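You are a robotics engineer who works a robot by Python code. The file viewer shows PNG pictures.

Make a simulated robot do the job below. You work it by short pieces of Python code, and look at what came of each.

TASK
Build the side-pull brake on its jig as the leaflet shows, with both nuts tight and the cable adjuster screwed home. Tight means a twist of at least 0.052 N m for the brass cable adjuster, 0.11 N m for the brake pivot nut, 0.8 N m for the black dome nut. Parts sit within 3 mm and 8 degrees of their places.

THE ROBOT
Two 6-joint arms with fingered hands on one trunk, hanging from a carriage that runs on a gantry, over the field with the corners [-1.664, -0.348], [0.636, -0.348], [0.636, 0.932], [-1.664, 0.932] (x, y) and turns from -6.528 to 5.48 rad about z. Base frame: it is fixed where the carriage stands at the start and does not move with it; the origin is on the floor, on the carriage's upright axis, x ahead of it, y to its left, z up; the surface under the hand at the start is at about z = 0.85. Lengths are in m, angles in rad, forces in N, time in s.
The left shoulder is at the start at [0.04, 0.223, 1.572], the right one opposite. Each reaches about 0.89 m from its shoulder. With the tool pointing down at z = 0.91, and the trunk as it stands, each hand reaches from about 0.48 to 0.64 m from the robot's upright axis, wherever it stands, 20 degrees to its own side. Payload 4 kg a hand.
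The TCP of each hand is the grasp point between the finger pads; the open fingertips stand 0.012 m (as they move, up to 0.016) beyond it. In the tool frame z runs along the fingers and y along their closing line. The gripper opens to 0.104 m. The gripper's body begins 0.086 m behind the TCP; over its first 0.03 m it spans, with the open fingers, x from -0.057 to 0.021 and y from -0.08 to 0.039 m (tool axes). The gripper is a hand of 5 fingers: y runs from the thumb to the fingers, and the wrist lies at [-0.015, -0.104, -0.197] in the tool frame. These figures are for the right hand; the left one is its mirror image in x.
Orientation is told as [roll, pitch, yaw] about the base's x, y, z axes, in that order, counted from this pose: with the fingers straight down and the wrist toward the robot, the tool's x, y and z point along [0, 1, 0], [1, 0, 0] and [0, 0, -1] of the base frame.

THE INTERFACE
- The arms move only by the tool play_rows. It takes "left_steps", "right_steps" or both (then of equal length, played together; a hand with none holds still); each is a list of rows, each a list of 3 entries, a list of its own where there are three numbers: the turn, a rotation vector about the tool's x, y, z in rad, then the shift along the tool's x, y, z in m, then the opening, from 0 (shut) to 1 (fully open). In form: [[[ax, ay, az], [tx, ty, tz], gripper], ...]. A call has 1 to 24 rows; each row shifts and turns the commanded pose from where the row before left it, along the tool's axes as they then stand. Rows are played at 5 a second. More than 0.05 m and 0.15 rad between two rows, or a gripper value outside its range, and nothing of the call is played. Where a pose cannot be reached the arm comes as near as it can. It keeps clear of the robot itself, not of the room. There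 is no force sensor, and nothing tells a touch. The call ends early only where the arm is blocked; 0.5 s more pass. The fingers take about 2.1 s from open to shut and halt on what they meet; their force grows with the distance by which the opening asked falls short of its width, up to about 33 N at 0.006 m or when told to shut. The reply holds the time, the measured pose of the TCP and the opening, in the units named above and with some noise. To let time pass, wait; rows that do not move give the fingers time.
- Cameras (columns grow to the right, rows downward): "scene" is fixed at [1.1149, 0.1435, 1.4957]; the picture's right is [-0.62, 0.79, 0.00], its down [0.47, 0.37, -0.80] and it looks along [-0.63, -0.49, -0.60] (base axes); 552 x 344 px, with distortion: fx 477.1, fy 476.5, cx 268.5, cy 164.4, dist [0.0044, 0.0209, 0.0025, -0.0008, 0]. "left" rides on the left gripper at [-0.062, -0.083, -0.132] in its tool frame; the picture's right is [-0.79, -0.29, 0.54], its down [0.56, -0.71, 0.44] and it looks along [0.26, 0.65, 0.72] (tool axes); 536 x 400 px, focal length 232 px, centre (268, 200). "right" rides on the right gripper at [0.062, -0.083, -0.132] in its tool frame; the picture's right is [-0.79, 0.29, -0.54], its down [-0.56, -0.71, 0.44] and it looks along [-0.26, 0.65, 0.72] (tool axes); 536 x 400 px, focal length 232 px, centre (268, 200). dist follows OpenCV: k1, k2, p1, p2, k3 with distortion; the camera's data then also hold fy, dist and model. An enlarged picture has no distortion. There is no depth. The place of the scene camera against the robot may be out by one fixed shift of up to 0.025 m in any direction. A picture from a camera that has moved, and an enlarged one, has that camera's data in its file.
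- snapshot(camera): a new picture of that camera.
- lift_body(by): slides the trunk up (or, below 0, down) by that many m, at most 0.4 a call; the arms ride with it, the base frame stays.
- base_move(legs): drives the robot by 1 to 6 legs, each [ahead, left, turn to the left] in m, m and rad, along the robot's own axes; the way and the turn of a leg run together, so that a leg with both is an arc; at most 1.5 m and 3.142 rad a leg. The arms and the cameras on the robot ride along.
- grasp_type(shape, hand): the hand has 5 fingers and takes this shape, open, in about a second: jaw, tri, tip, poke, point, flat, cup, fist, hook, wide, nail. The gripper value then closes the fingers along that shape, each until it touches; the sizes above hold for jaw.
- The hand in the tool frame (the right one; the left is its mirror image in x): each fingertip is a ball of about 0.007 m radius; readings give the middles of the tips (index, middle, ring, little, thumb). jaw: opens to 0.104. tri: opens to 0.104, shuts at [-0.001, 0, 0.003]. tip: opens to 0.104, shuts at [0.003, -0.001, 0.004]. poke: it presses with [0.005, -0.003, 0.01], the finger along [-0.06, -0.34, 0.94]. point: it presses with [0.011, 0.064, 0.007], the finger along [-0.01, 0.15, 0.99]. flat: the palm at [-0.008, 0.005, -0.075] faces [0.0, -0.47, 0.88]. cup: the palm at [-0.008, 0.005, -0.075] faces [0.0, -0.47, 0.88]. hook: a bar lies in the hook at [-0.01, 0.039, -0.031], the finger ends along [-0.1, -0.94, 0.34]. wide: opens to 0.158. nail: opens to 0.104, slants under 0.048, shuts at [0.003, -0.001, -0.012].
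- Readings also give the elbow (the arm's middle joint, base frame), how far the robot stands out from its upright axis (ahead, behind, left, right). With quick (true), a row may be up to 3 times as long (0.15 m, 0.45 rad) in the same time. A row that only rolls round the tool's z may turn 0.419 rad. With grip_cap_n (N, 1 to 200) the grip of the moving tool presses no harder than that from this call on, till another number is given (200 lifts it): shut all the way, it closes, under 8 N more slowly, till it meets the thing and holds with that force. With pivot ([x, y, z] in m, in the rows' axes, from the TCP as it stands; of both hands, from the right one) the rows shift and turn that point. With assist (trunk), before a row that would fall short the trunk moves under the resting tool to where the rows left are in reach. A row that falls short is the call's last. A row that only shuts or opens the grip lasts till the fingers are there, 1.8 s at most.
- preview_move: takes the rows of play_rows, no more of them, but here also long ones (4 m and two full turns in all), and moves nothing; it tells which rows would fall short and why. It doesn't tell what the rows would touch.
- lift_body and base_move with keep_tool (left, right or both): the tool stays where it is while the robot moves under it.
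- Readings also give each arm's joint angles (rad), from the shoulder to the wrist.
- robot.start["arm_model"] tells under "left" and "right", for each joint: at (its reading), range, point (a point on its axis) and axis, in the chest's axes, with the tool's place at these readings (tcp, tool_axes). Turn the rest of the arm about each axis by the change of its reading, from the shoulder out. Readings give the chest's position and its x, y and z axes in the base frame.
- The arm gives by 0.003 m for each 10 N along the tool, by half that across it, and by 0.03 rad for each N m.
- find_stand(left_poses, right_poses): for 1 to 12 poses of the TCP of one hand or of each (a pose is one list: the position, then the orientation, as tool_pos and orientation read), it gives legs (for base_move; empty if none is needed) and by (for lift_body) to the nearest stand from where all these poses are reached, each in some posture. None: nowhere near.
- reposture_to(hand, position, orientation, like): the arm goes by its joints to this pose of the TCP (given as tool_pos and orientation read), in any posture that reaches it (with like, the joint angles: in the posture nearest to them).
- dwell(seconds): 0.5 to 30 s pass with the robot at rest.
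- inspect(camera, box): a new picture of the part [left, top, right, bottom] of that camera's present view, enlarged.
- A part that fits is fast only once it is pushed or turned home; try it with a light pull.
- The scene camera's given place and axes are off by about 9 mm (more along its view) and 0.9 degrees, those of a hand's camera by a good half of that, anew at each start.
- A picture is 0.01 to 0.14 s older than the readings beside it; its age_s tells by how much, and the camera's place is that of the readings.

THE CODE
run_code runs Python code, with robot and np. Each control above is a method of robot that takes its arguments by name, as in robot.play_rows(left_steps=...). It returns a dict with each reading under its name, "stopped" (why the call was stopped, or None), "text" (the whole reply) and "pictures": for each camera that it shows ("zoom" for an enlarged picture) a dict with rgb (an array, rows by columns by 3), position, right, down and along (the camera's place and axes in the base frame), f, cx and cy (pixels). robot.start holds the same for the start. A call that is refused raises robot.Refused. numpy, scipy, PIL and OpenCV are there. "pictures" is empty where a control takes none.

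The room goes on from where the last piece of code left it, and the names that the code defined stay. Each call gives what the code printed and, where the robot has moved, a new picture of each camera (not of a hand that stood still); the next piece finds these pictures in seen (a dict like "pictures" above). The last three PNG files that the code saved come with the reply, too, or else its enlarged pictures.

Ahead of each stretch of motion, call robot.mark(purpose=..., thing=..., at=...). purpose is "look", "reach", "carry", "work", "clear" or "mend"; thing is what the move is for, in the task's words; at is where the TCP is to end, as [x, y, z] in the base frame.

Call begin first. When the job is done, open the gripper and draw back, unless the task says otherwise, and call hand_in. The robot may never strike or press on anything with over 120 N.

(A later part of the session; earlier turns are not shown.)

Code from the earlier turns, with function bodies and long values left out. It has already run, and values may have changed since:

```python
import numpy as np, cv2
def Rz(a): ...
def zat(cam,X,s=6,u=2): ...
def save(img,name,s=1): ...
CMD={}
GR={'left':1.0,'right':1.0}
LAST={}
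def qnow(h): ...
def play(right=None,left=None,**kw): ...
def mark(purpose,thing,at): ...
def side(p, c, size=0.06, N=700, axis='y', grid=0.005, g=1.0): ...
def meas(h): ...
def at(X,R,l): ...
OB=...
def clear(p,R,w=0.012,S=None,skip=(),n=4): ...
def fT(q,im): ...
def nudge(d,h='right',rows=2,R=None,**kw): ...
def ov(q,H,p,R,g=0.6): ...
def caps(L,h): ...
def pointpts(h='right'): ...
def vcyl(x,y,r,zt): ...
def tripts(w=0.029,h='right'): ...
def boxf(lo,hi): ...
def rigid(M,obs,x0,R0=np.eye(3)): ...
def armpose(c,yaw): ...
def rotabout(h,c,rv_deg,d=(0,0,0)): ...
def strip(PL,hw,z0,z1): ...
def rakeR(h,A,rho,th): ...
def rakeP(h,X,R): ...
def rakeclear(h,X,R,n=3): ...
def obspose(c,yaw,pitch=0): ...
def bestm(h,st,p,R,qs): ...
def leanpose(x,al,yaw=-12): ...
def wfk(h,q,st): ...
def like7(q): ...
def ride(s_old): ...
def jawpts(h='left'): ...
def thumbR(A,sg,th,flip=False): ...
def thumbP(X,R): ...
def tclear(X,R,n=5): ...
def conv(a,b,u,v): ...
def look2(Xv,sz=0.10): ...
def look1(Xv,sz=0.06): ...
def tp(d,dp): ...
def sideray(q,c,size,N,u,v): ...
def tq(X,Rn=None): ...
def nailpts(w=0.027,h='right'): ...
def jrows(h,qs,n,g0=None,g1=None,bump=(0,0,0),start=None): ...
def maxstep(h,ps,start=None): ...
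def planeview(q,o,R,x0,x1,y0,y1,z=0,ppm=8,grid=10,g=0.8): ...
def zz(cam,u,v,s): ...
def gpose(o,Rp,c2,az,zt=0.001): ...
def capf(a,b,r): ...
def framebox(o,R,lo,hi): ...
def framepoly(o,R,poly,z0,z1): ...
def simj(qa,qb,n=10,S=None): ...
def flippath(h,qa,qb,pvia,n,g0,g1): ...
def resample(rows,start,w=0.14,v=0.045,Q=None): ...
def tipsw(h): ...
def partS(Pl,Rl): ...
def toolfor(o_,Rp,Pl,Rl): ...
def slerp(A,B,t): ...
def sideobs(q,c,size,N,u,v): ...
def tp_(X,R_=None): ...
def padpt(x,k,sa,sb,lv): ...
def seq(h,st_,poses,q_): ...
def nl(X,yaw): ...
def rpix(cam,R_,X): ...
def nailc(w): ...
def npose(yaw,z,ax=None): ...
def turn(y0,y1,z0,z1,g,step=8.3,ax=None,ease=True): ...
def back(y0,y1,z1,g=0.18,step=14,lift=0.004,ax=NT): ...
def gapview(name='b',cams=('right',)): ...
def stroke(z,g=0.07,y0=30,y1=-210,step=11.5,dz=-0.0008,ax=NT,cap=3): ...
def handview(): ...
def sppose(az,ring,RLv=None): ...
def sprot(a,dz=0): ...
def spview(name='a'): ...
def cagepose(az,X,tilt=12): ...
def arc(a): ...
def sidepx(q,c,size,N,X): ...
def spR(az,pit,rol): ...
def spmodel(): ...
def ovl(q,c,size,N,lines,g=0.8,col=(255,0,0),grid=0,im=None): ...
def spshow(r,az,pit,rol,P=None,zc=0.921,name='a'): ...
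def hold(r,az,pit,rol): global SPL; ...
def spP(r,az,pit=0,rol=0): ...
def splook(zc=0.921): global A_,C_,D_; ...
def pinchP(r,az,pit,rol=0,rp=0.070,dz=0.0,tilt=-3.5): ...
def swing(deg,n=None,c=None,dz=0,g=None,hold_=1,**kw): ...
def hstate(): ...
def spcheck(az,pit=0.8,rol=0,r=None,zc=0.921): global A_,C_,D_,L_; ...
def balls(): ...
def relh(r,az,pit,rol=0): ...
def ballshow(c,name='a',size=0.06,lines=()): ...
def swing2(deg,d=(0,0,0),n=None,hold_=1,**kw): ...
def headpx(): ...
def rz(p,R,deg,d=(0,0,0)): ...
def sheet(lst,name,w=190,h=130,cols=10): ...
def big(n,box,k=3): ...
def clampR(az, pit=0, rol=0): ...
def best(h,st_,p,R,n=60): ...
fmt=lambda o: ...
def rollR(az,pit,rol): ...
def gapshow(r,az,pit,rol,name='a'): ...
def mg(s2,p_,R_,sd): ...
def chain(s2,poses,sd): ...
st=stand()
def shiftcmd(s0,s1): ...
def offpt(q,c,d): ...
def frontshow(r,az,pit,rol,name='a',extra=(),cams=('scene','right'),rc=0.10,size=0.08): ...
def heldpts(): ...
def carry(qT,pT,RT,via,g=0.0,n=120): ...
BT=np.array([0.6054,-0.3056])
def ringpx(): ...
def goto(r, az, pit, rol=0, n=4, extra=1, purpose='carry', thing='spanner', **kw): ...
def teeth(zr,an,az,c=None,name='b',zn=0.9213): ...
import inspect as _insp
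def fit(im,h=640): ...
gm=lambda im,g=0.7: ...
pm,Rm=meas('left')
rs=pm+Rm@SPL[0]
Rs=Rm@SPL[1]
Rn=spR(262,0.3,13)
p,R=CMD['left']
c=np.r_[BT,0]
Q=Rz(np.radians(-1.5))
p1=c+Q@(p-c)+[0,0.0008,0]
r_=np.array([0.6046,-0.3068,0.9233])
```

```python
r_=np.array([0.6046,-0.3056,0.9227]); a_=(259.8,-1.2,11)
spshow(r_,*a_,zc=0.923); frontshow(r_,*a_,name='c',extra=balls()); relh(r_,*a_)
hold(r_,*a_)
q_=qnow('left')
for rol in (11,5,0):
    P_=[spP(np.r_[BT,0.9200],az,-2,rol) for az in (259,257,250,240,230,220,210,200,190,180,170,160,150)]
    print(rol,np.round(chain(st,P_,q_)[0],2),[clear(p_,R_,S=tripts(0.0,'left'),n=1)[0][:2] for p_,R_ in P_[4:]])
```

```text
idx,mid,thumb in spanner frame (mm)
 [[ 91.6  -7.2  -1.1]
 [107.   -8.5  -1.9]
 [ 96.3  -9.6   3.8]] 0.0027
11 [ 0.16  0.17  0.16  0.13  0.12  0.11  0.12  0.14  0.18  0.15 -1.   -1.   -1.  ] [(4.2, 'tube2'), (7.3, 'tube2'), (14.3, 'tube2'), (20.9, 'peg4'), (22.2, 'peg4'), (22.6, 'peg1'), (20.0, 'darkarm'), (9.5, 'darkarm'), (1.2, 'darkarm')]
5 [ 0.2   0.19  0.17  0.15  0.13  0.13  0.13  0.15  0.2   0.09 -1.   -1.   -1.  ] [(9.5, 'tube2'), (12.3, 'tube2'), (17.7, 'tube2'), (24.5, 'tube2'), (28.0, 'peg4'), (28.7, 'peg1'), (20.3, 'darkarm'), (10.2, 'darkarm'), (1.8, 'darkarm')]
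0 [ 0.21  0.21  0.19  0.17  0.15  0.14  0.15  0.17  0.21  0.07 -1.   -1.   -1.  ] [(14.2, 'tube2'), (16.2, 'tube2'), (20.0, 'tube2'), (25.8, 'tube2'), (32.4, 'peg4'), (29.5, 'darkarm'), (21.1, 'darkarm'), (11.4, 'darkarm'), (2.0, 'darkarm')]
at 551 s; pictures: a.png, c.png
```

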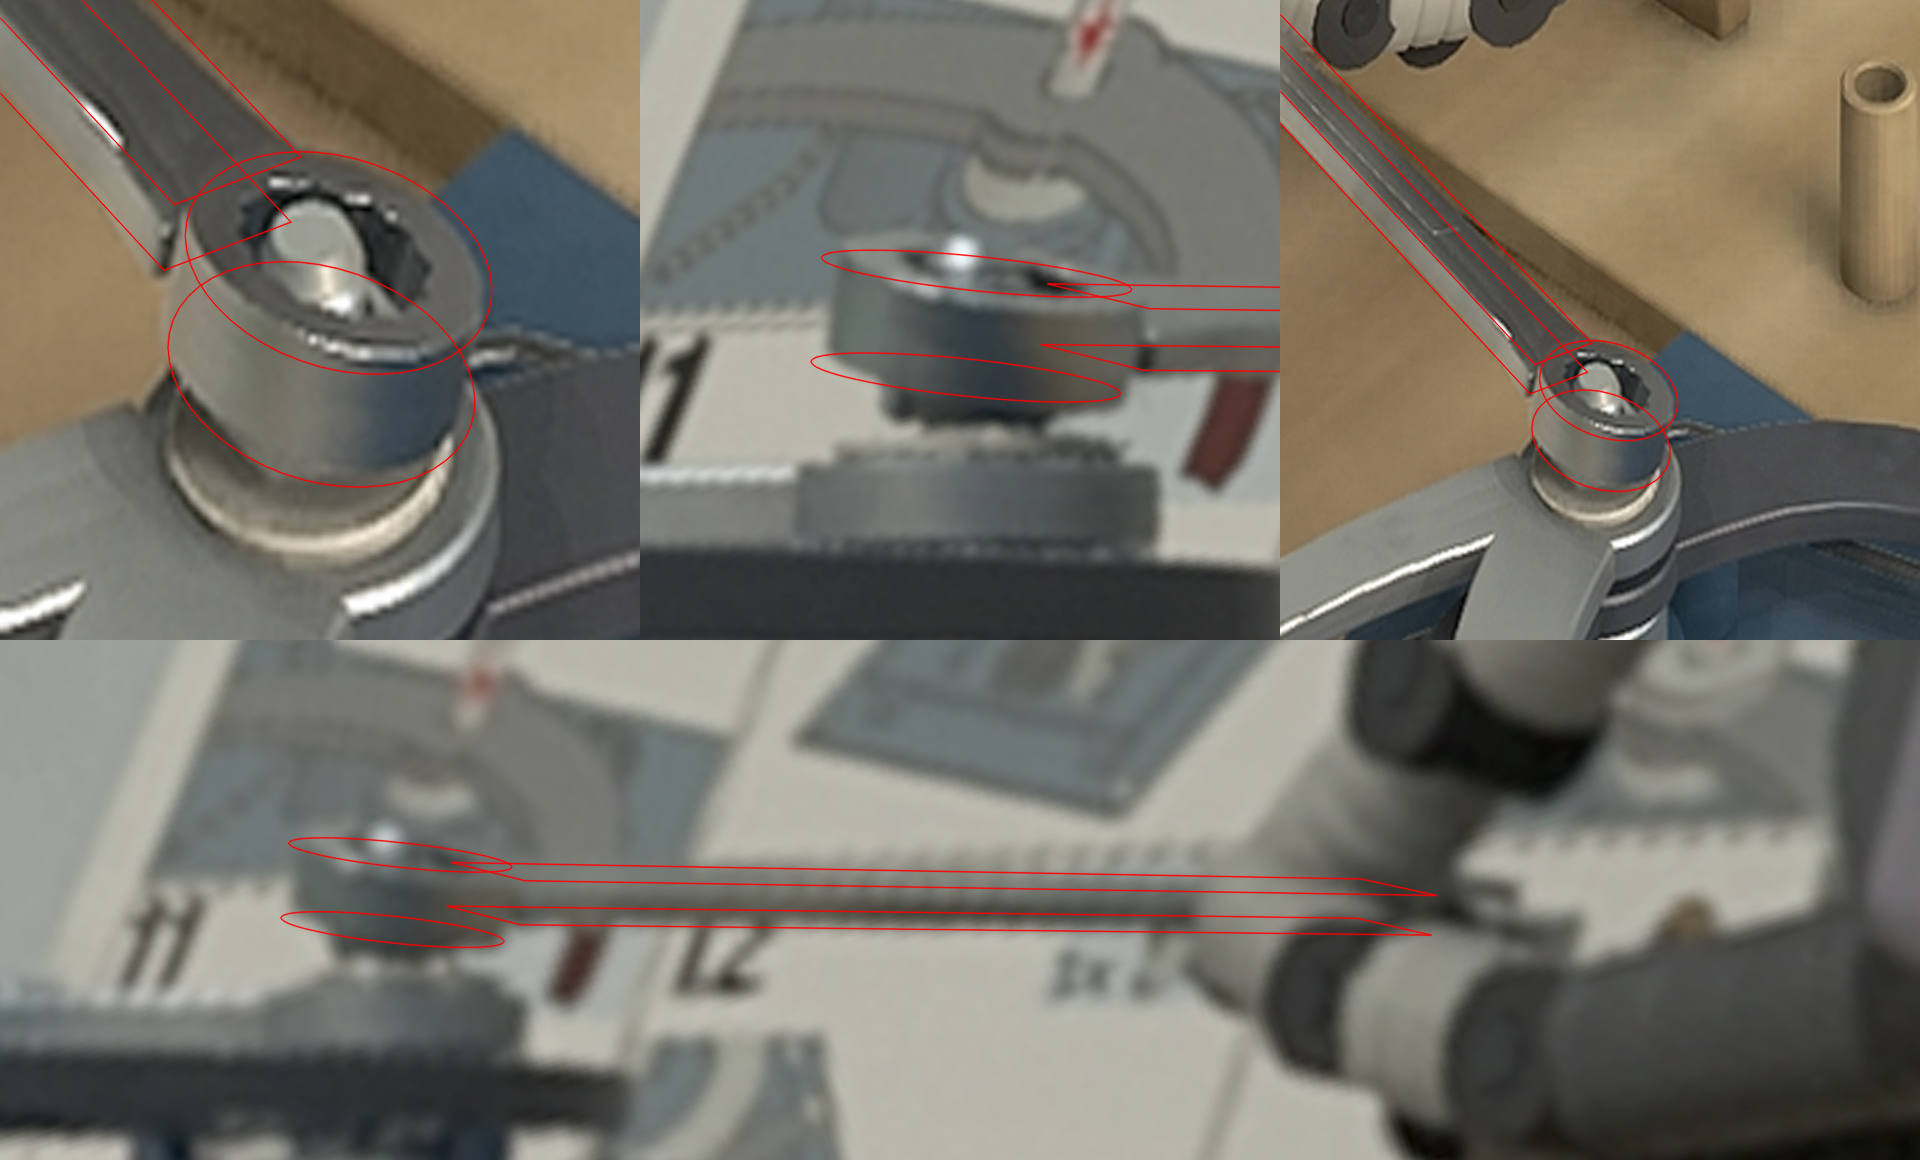

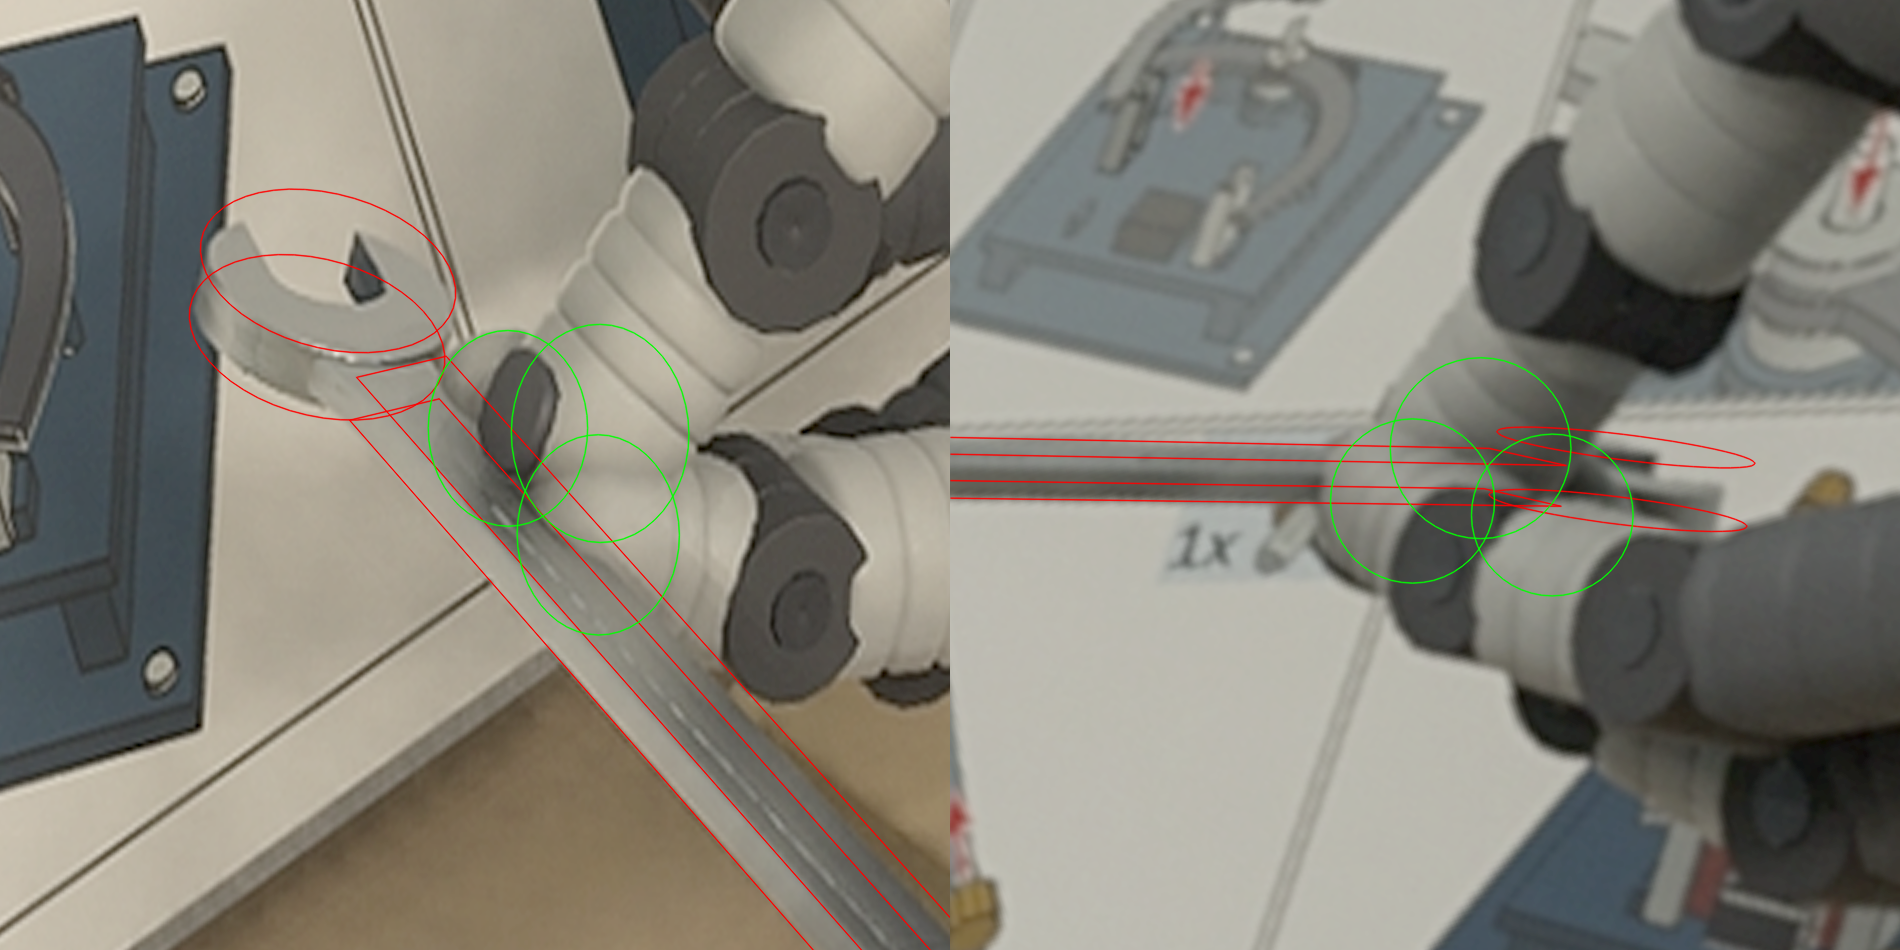

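```python
r_=np.array([0.6044,-0.3060,0.9230]); hold(r_,260,-1.1,11)
goto([0.6048,-0.3060,0.9211],257.5,-1.8,4,n=3,extra=1,purpose='mend')
r_,az_,pit_,rol_=splook(0.923); frontshow(r_,az_,pit_,rol_,name='c',extra=balls()); hstate()
```

```text
left t=552.3 pos [ 0.5757 -0.3993  0.9288] rpy [ -4.2  73.  160.4] w 0.0027 err mm [0.8 1.8 2.2] deg [-0.09 -0.04  0.22] q [ 0.52  0.02  0.68 -0.65 -1.24 -1.43] zc 1.4733
pred [ 0.6052 -0.3066  0.921 ] 257.4 -1.9 4.0
az cmd 252.3 tcp 252.41 idx 252.98 mid 252.9 thumb 251.54 lag mm 0.19 z [0.9223 0.9219 0.9272] w 0.0027 [[-0.0056, 0.006, 0.003], [0.0099, 0.0062, 0.0025], [-0.001, 0.002, -0.0009]]
at 552 s; pictures: scene, left, a.png, c.png
```

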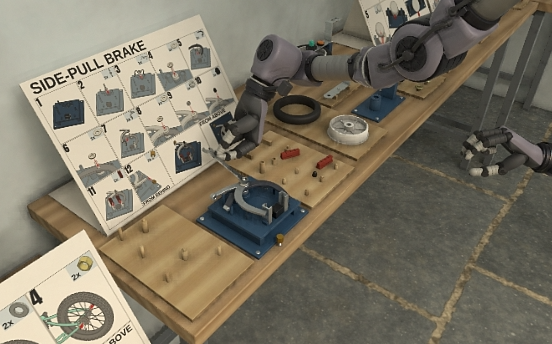

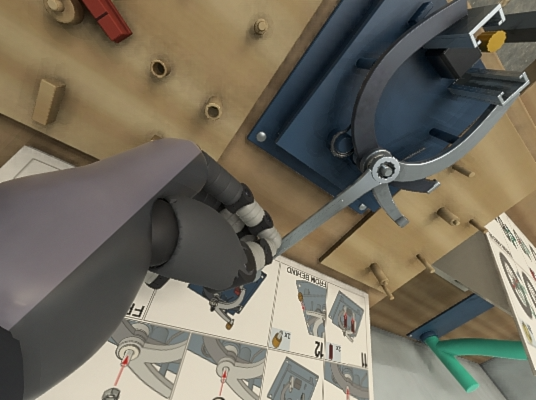

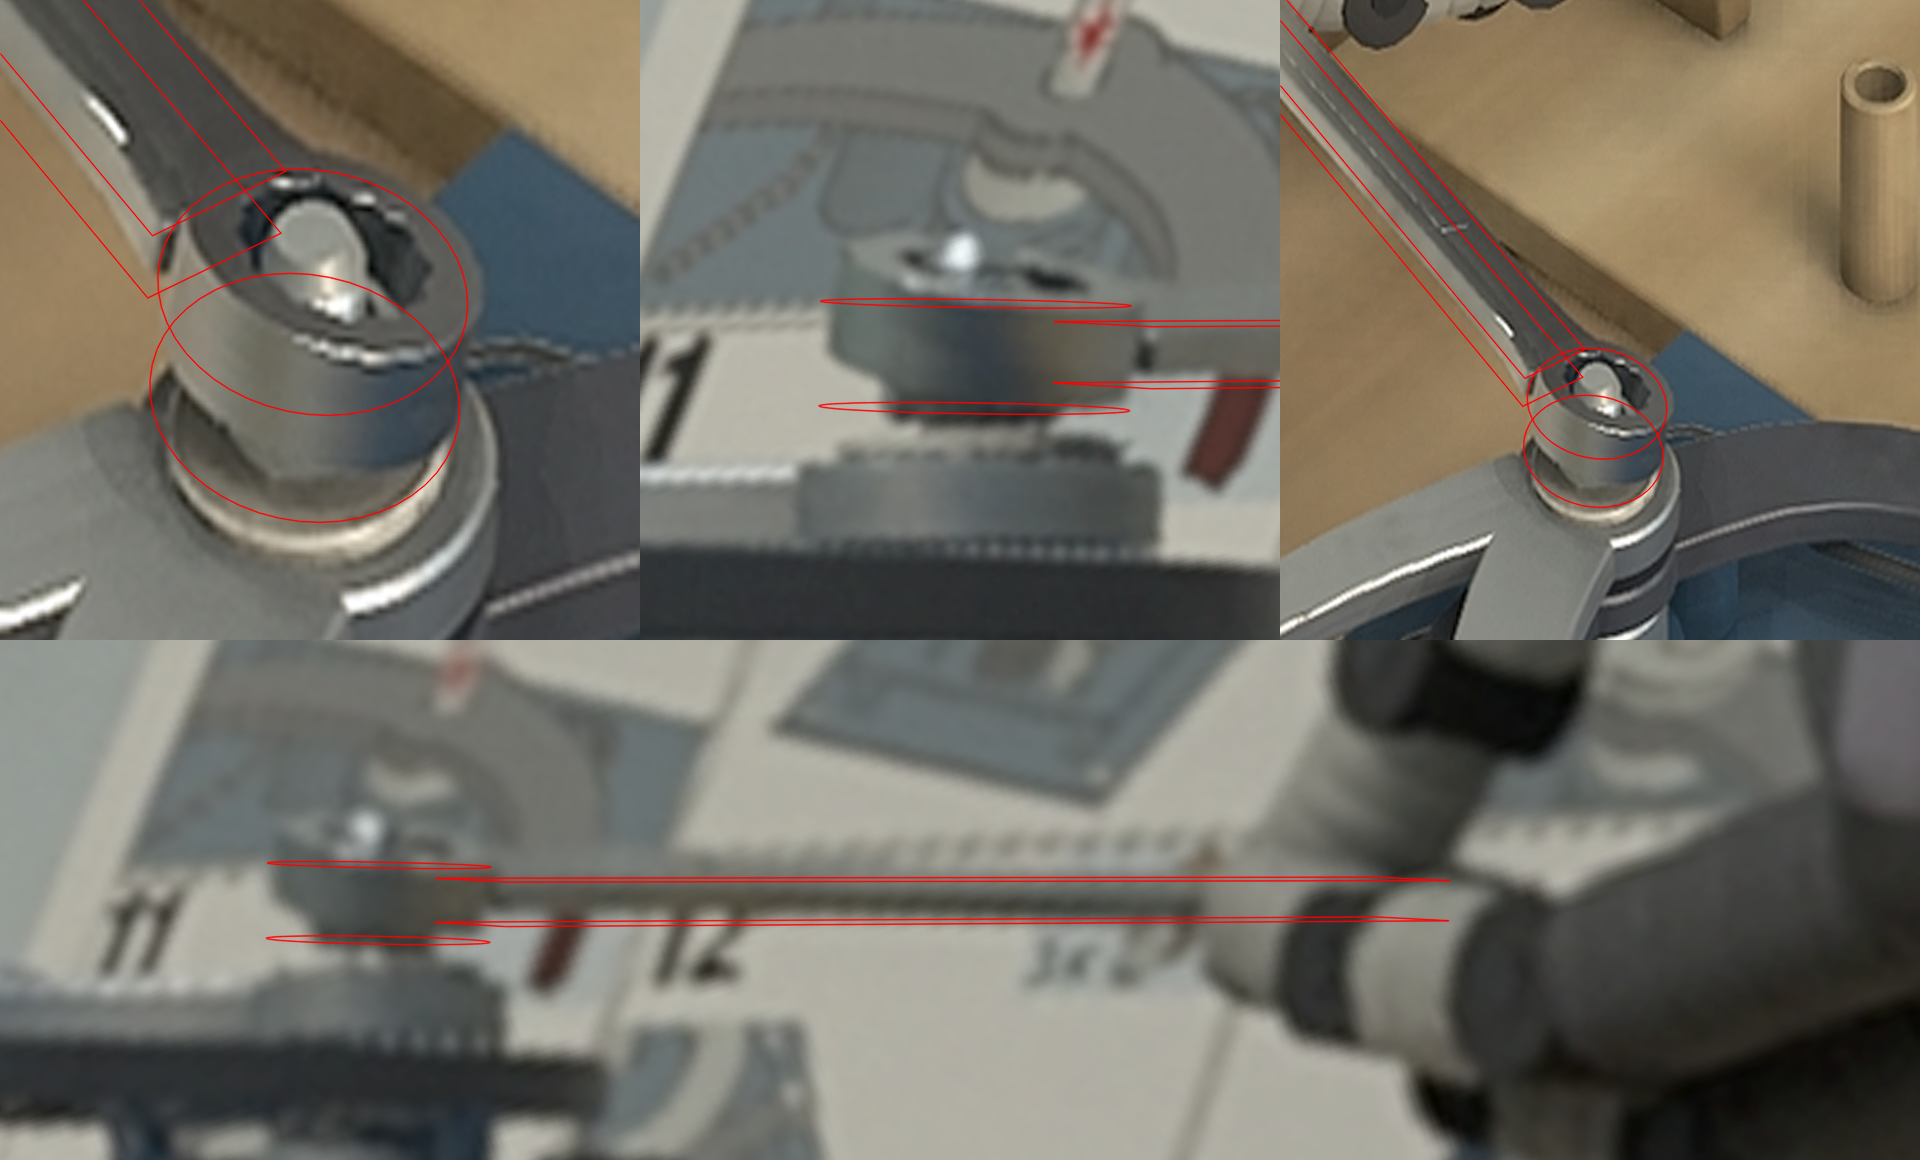

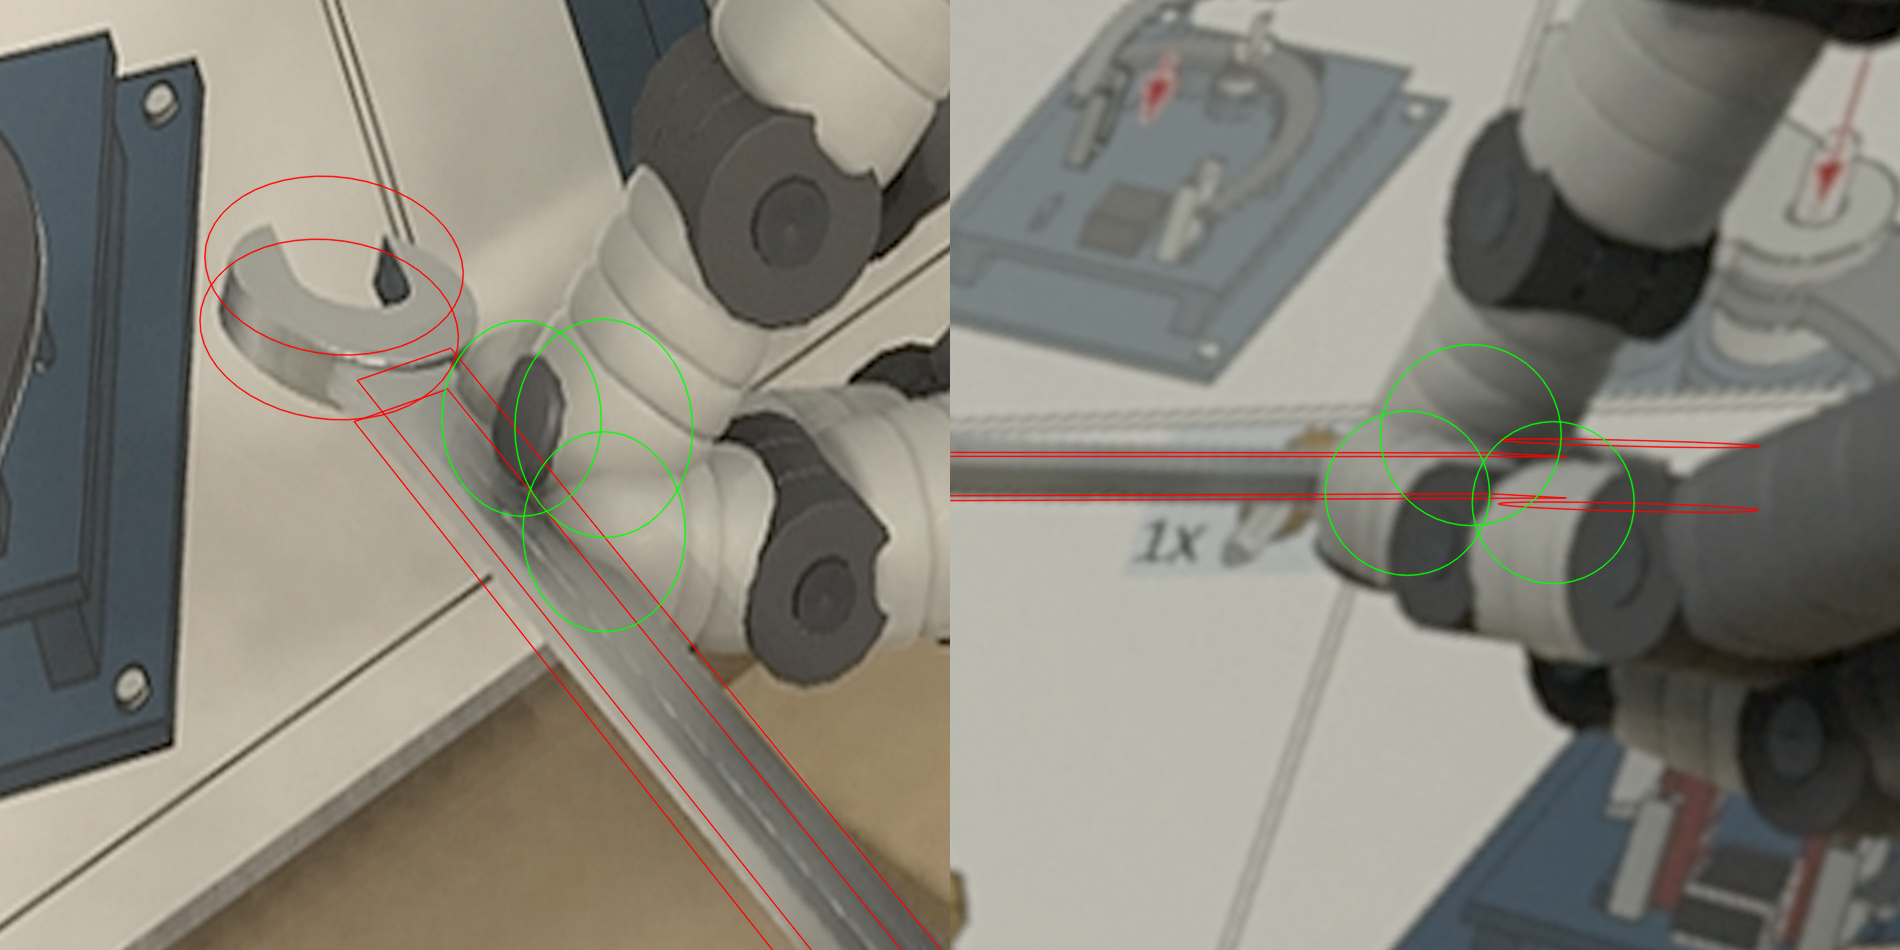

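```python
B=balls(); c_=B.mean(0)+[0.004,0,0]
def avgview(cam,c,size,N,n=4,s=6,g=1.0):
    im=np.mean([side(zat(cam,c,s,3),c,size,N,'v',grid=0,g=1.0).astype(float) for _ in range(n)],0)
    lo,hi=np.percentile(im,1),np.percentile(im,99.5); return (255*np.clip((im-lo)/(hi-lo),0,1)**g).astype(np.uint8)
save(np.hstack([avgview('scene',c_,0.045,950,g=1.3),avgview('right',c_,0.045,950,g=1.0)]),'a')
q_=robot.inspect(camera='left',box=[240,205,330,272])['pictures']['zoom']['rgb']; q2=ringpx()
save(np.hstack([gm(fit(q_,700),0.8),gm(fit(q2,700),0.8)]),'b')
teeth(0.926,17,256.5,c=np.array([0.6038,-0.3058]),name='c',zn=0.9175)
```

```text
at 552 s; pictures: a.png, b.png, c.png
```

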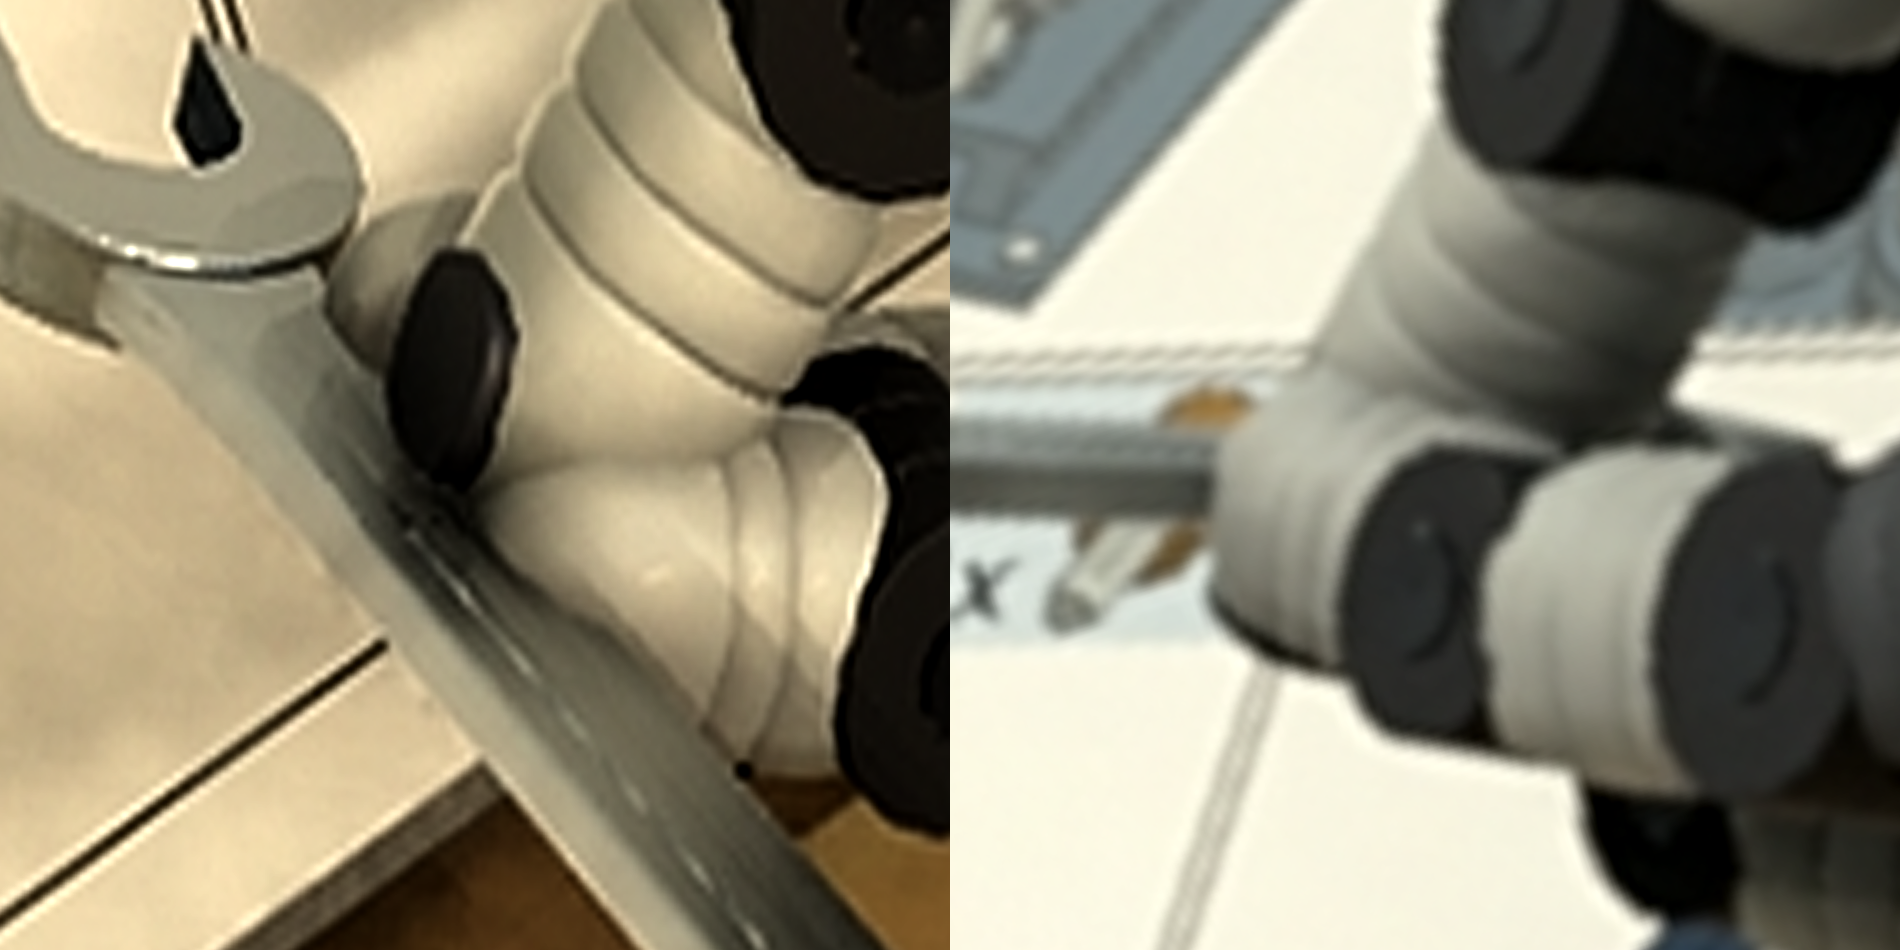

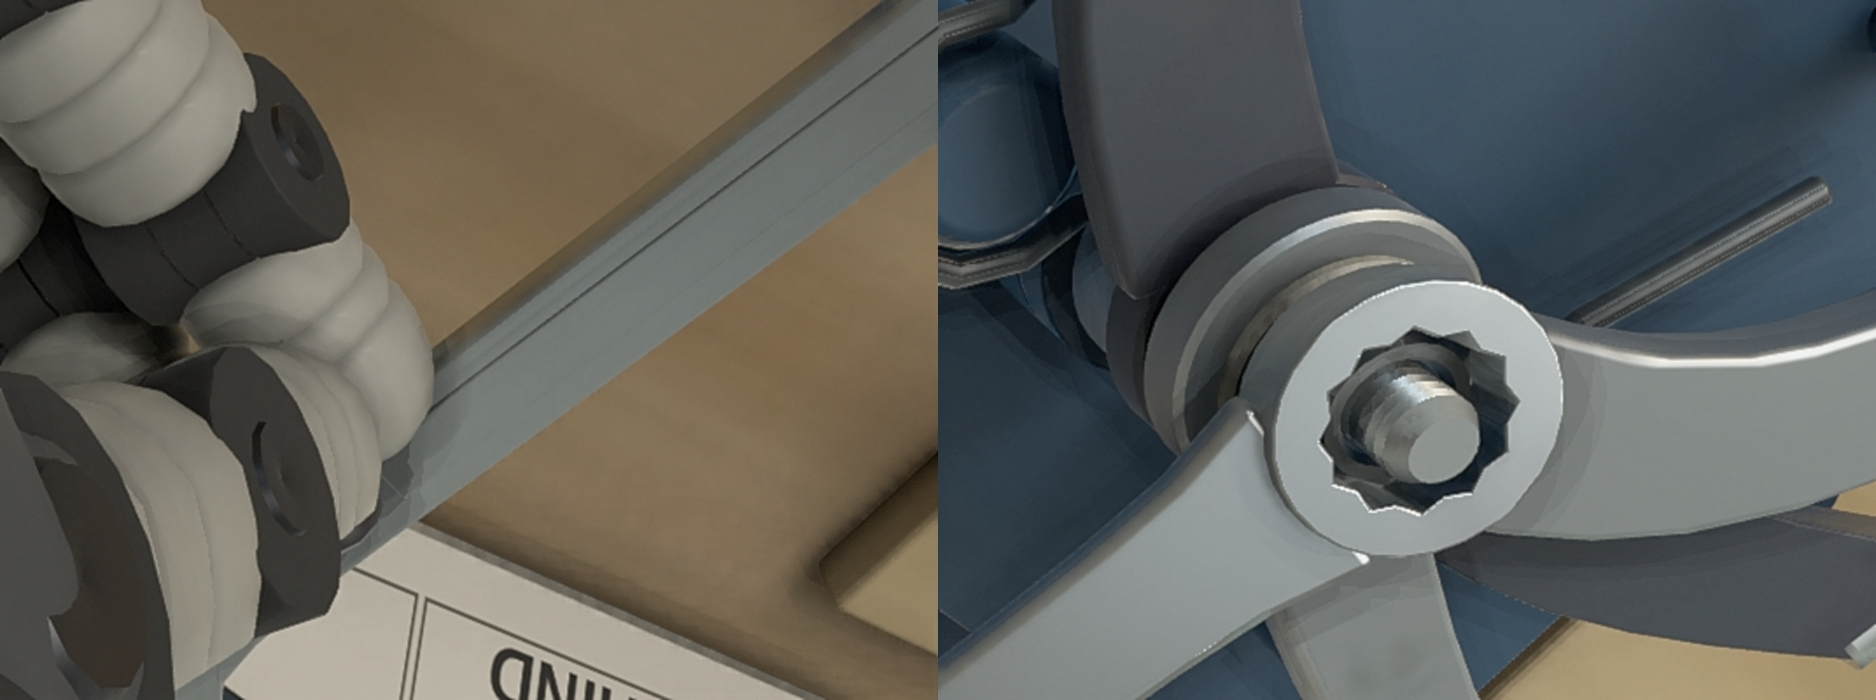

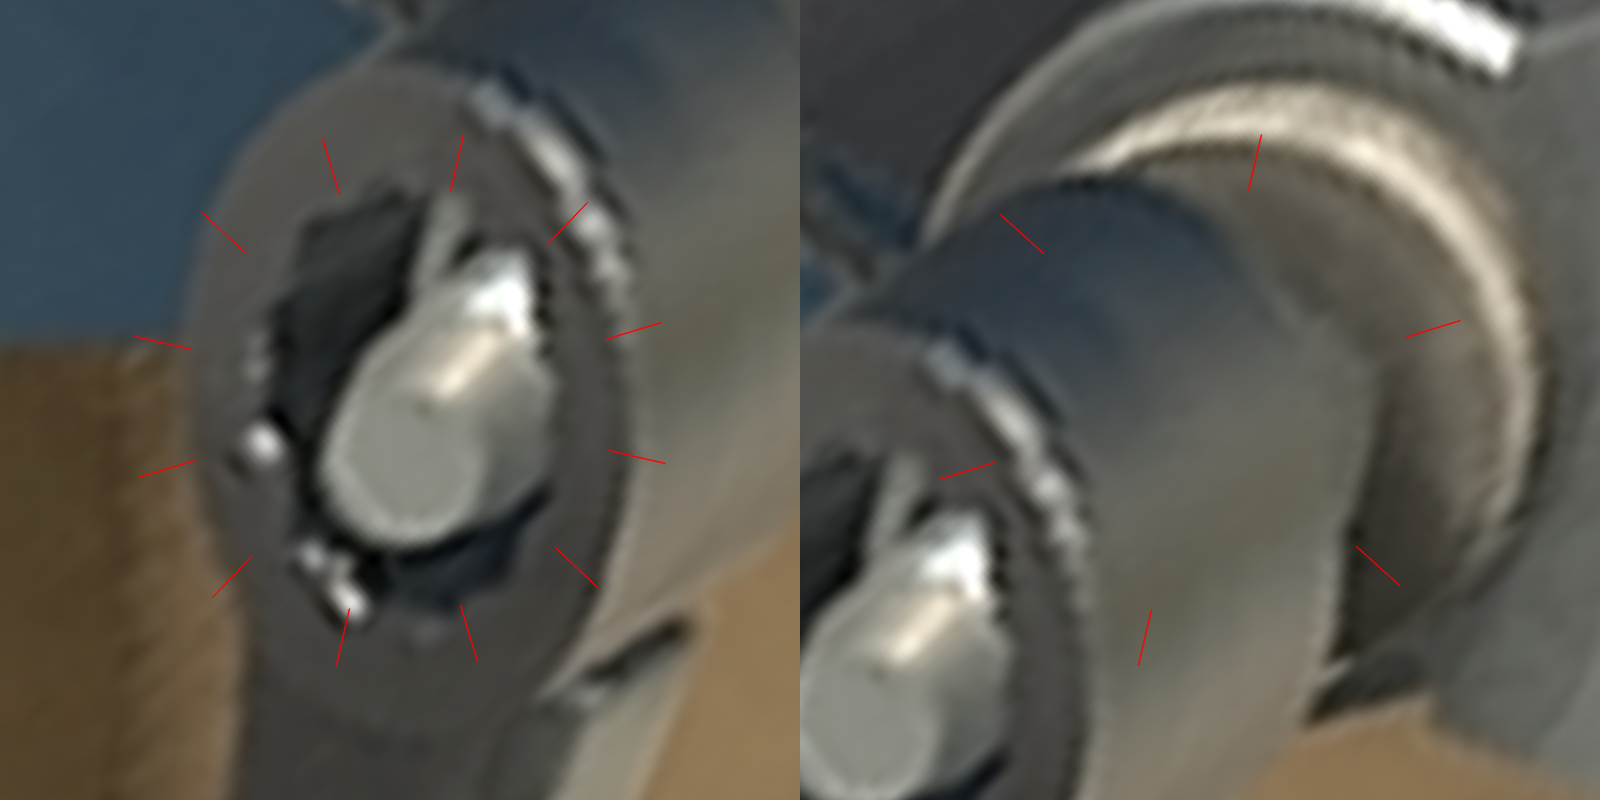

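```python
r_=np.array([0.6044,-0.3060,0.9229]); hold(r_,256.7,-1.0,11)
swing2(-14,d=(0.6,0,-0.3),n=5)
r_,az_,pit_,rol_=splook(0.923); frontshow(r_,az_,pit_,rol_,name='c',extra=balls()); hstate(); save(gm(fit(robot.inspect(camera='left',box=[340,130,430,197])['pictures']['zoom']['rgb'],700),0.8),'b')
```

```text
left t=553.8 pos [ 0.5551 -0.3882  0.9281] rpy [ -3.6  73.2 146.7] w 0.0029 err mm [1.8 2.6 1.8] deg [-0.34 -0.08 -0.01] q [ 0.33 -0.01  0.98 -0.67 -1.19 -1.67] zc 1.4733
pred [ 0.6058 -0.3049  0.9219] 242.5 -1.2 11.2
az cmd 238.6 tcp 238.67 idx 239.3 mid 239.14 thumb 237.8 lag mm 0.14 z [0.9216 0.9212 0.9264] w 0.0029 [[-0.0056, 0.006, 0.003], [0.0099, 0.0062, 0.0025], [-0.001, 0.002, -0.0009]]
at 554 s; pictures: scene, left, a.png, c.png, b.png
```

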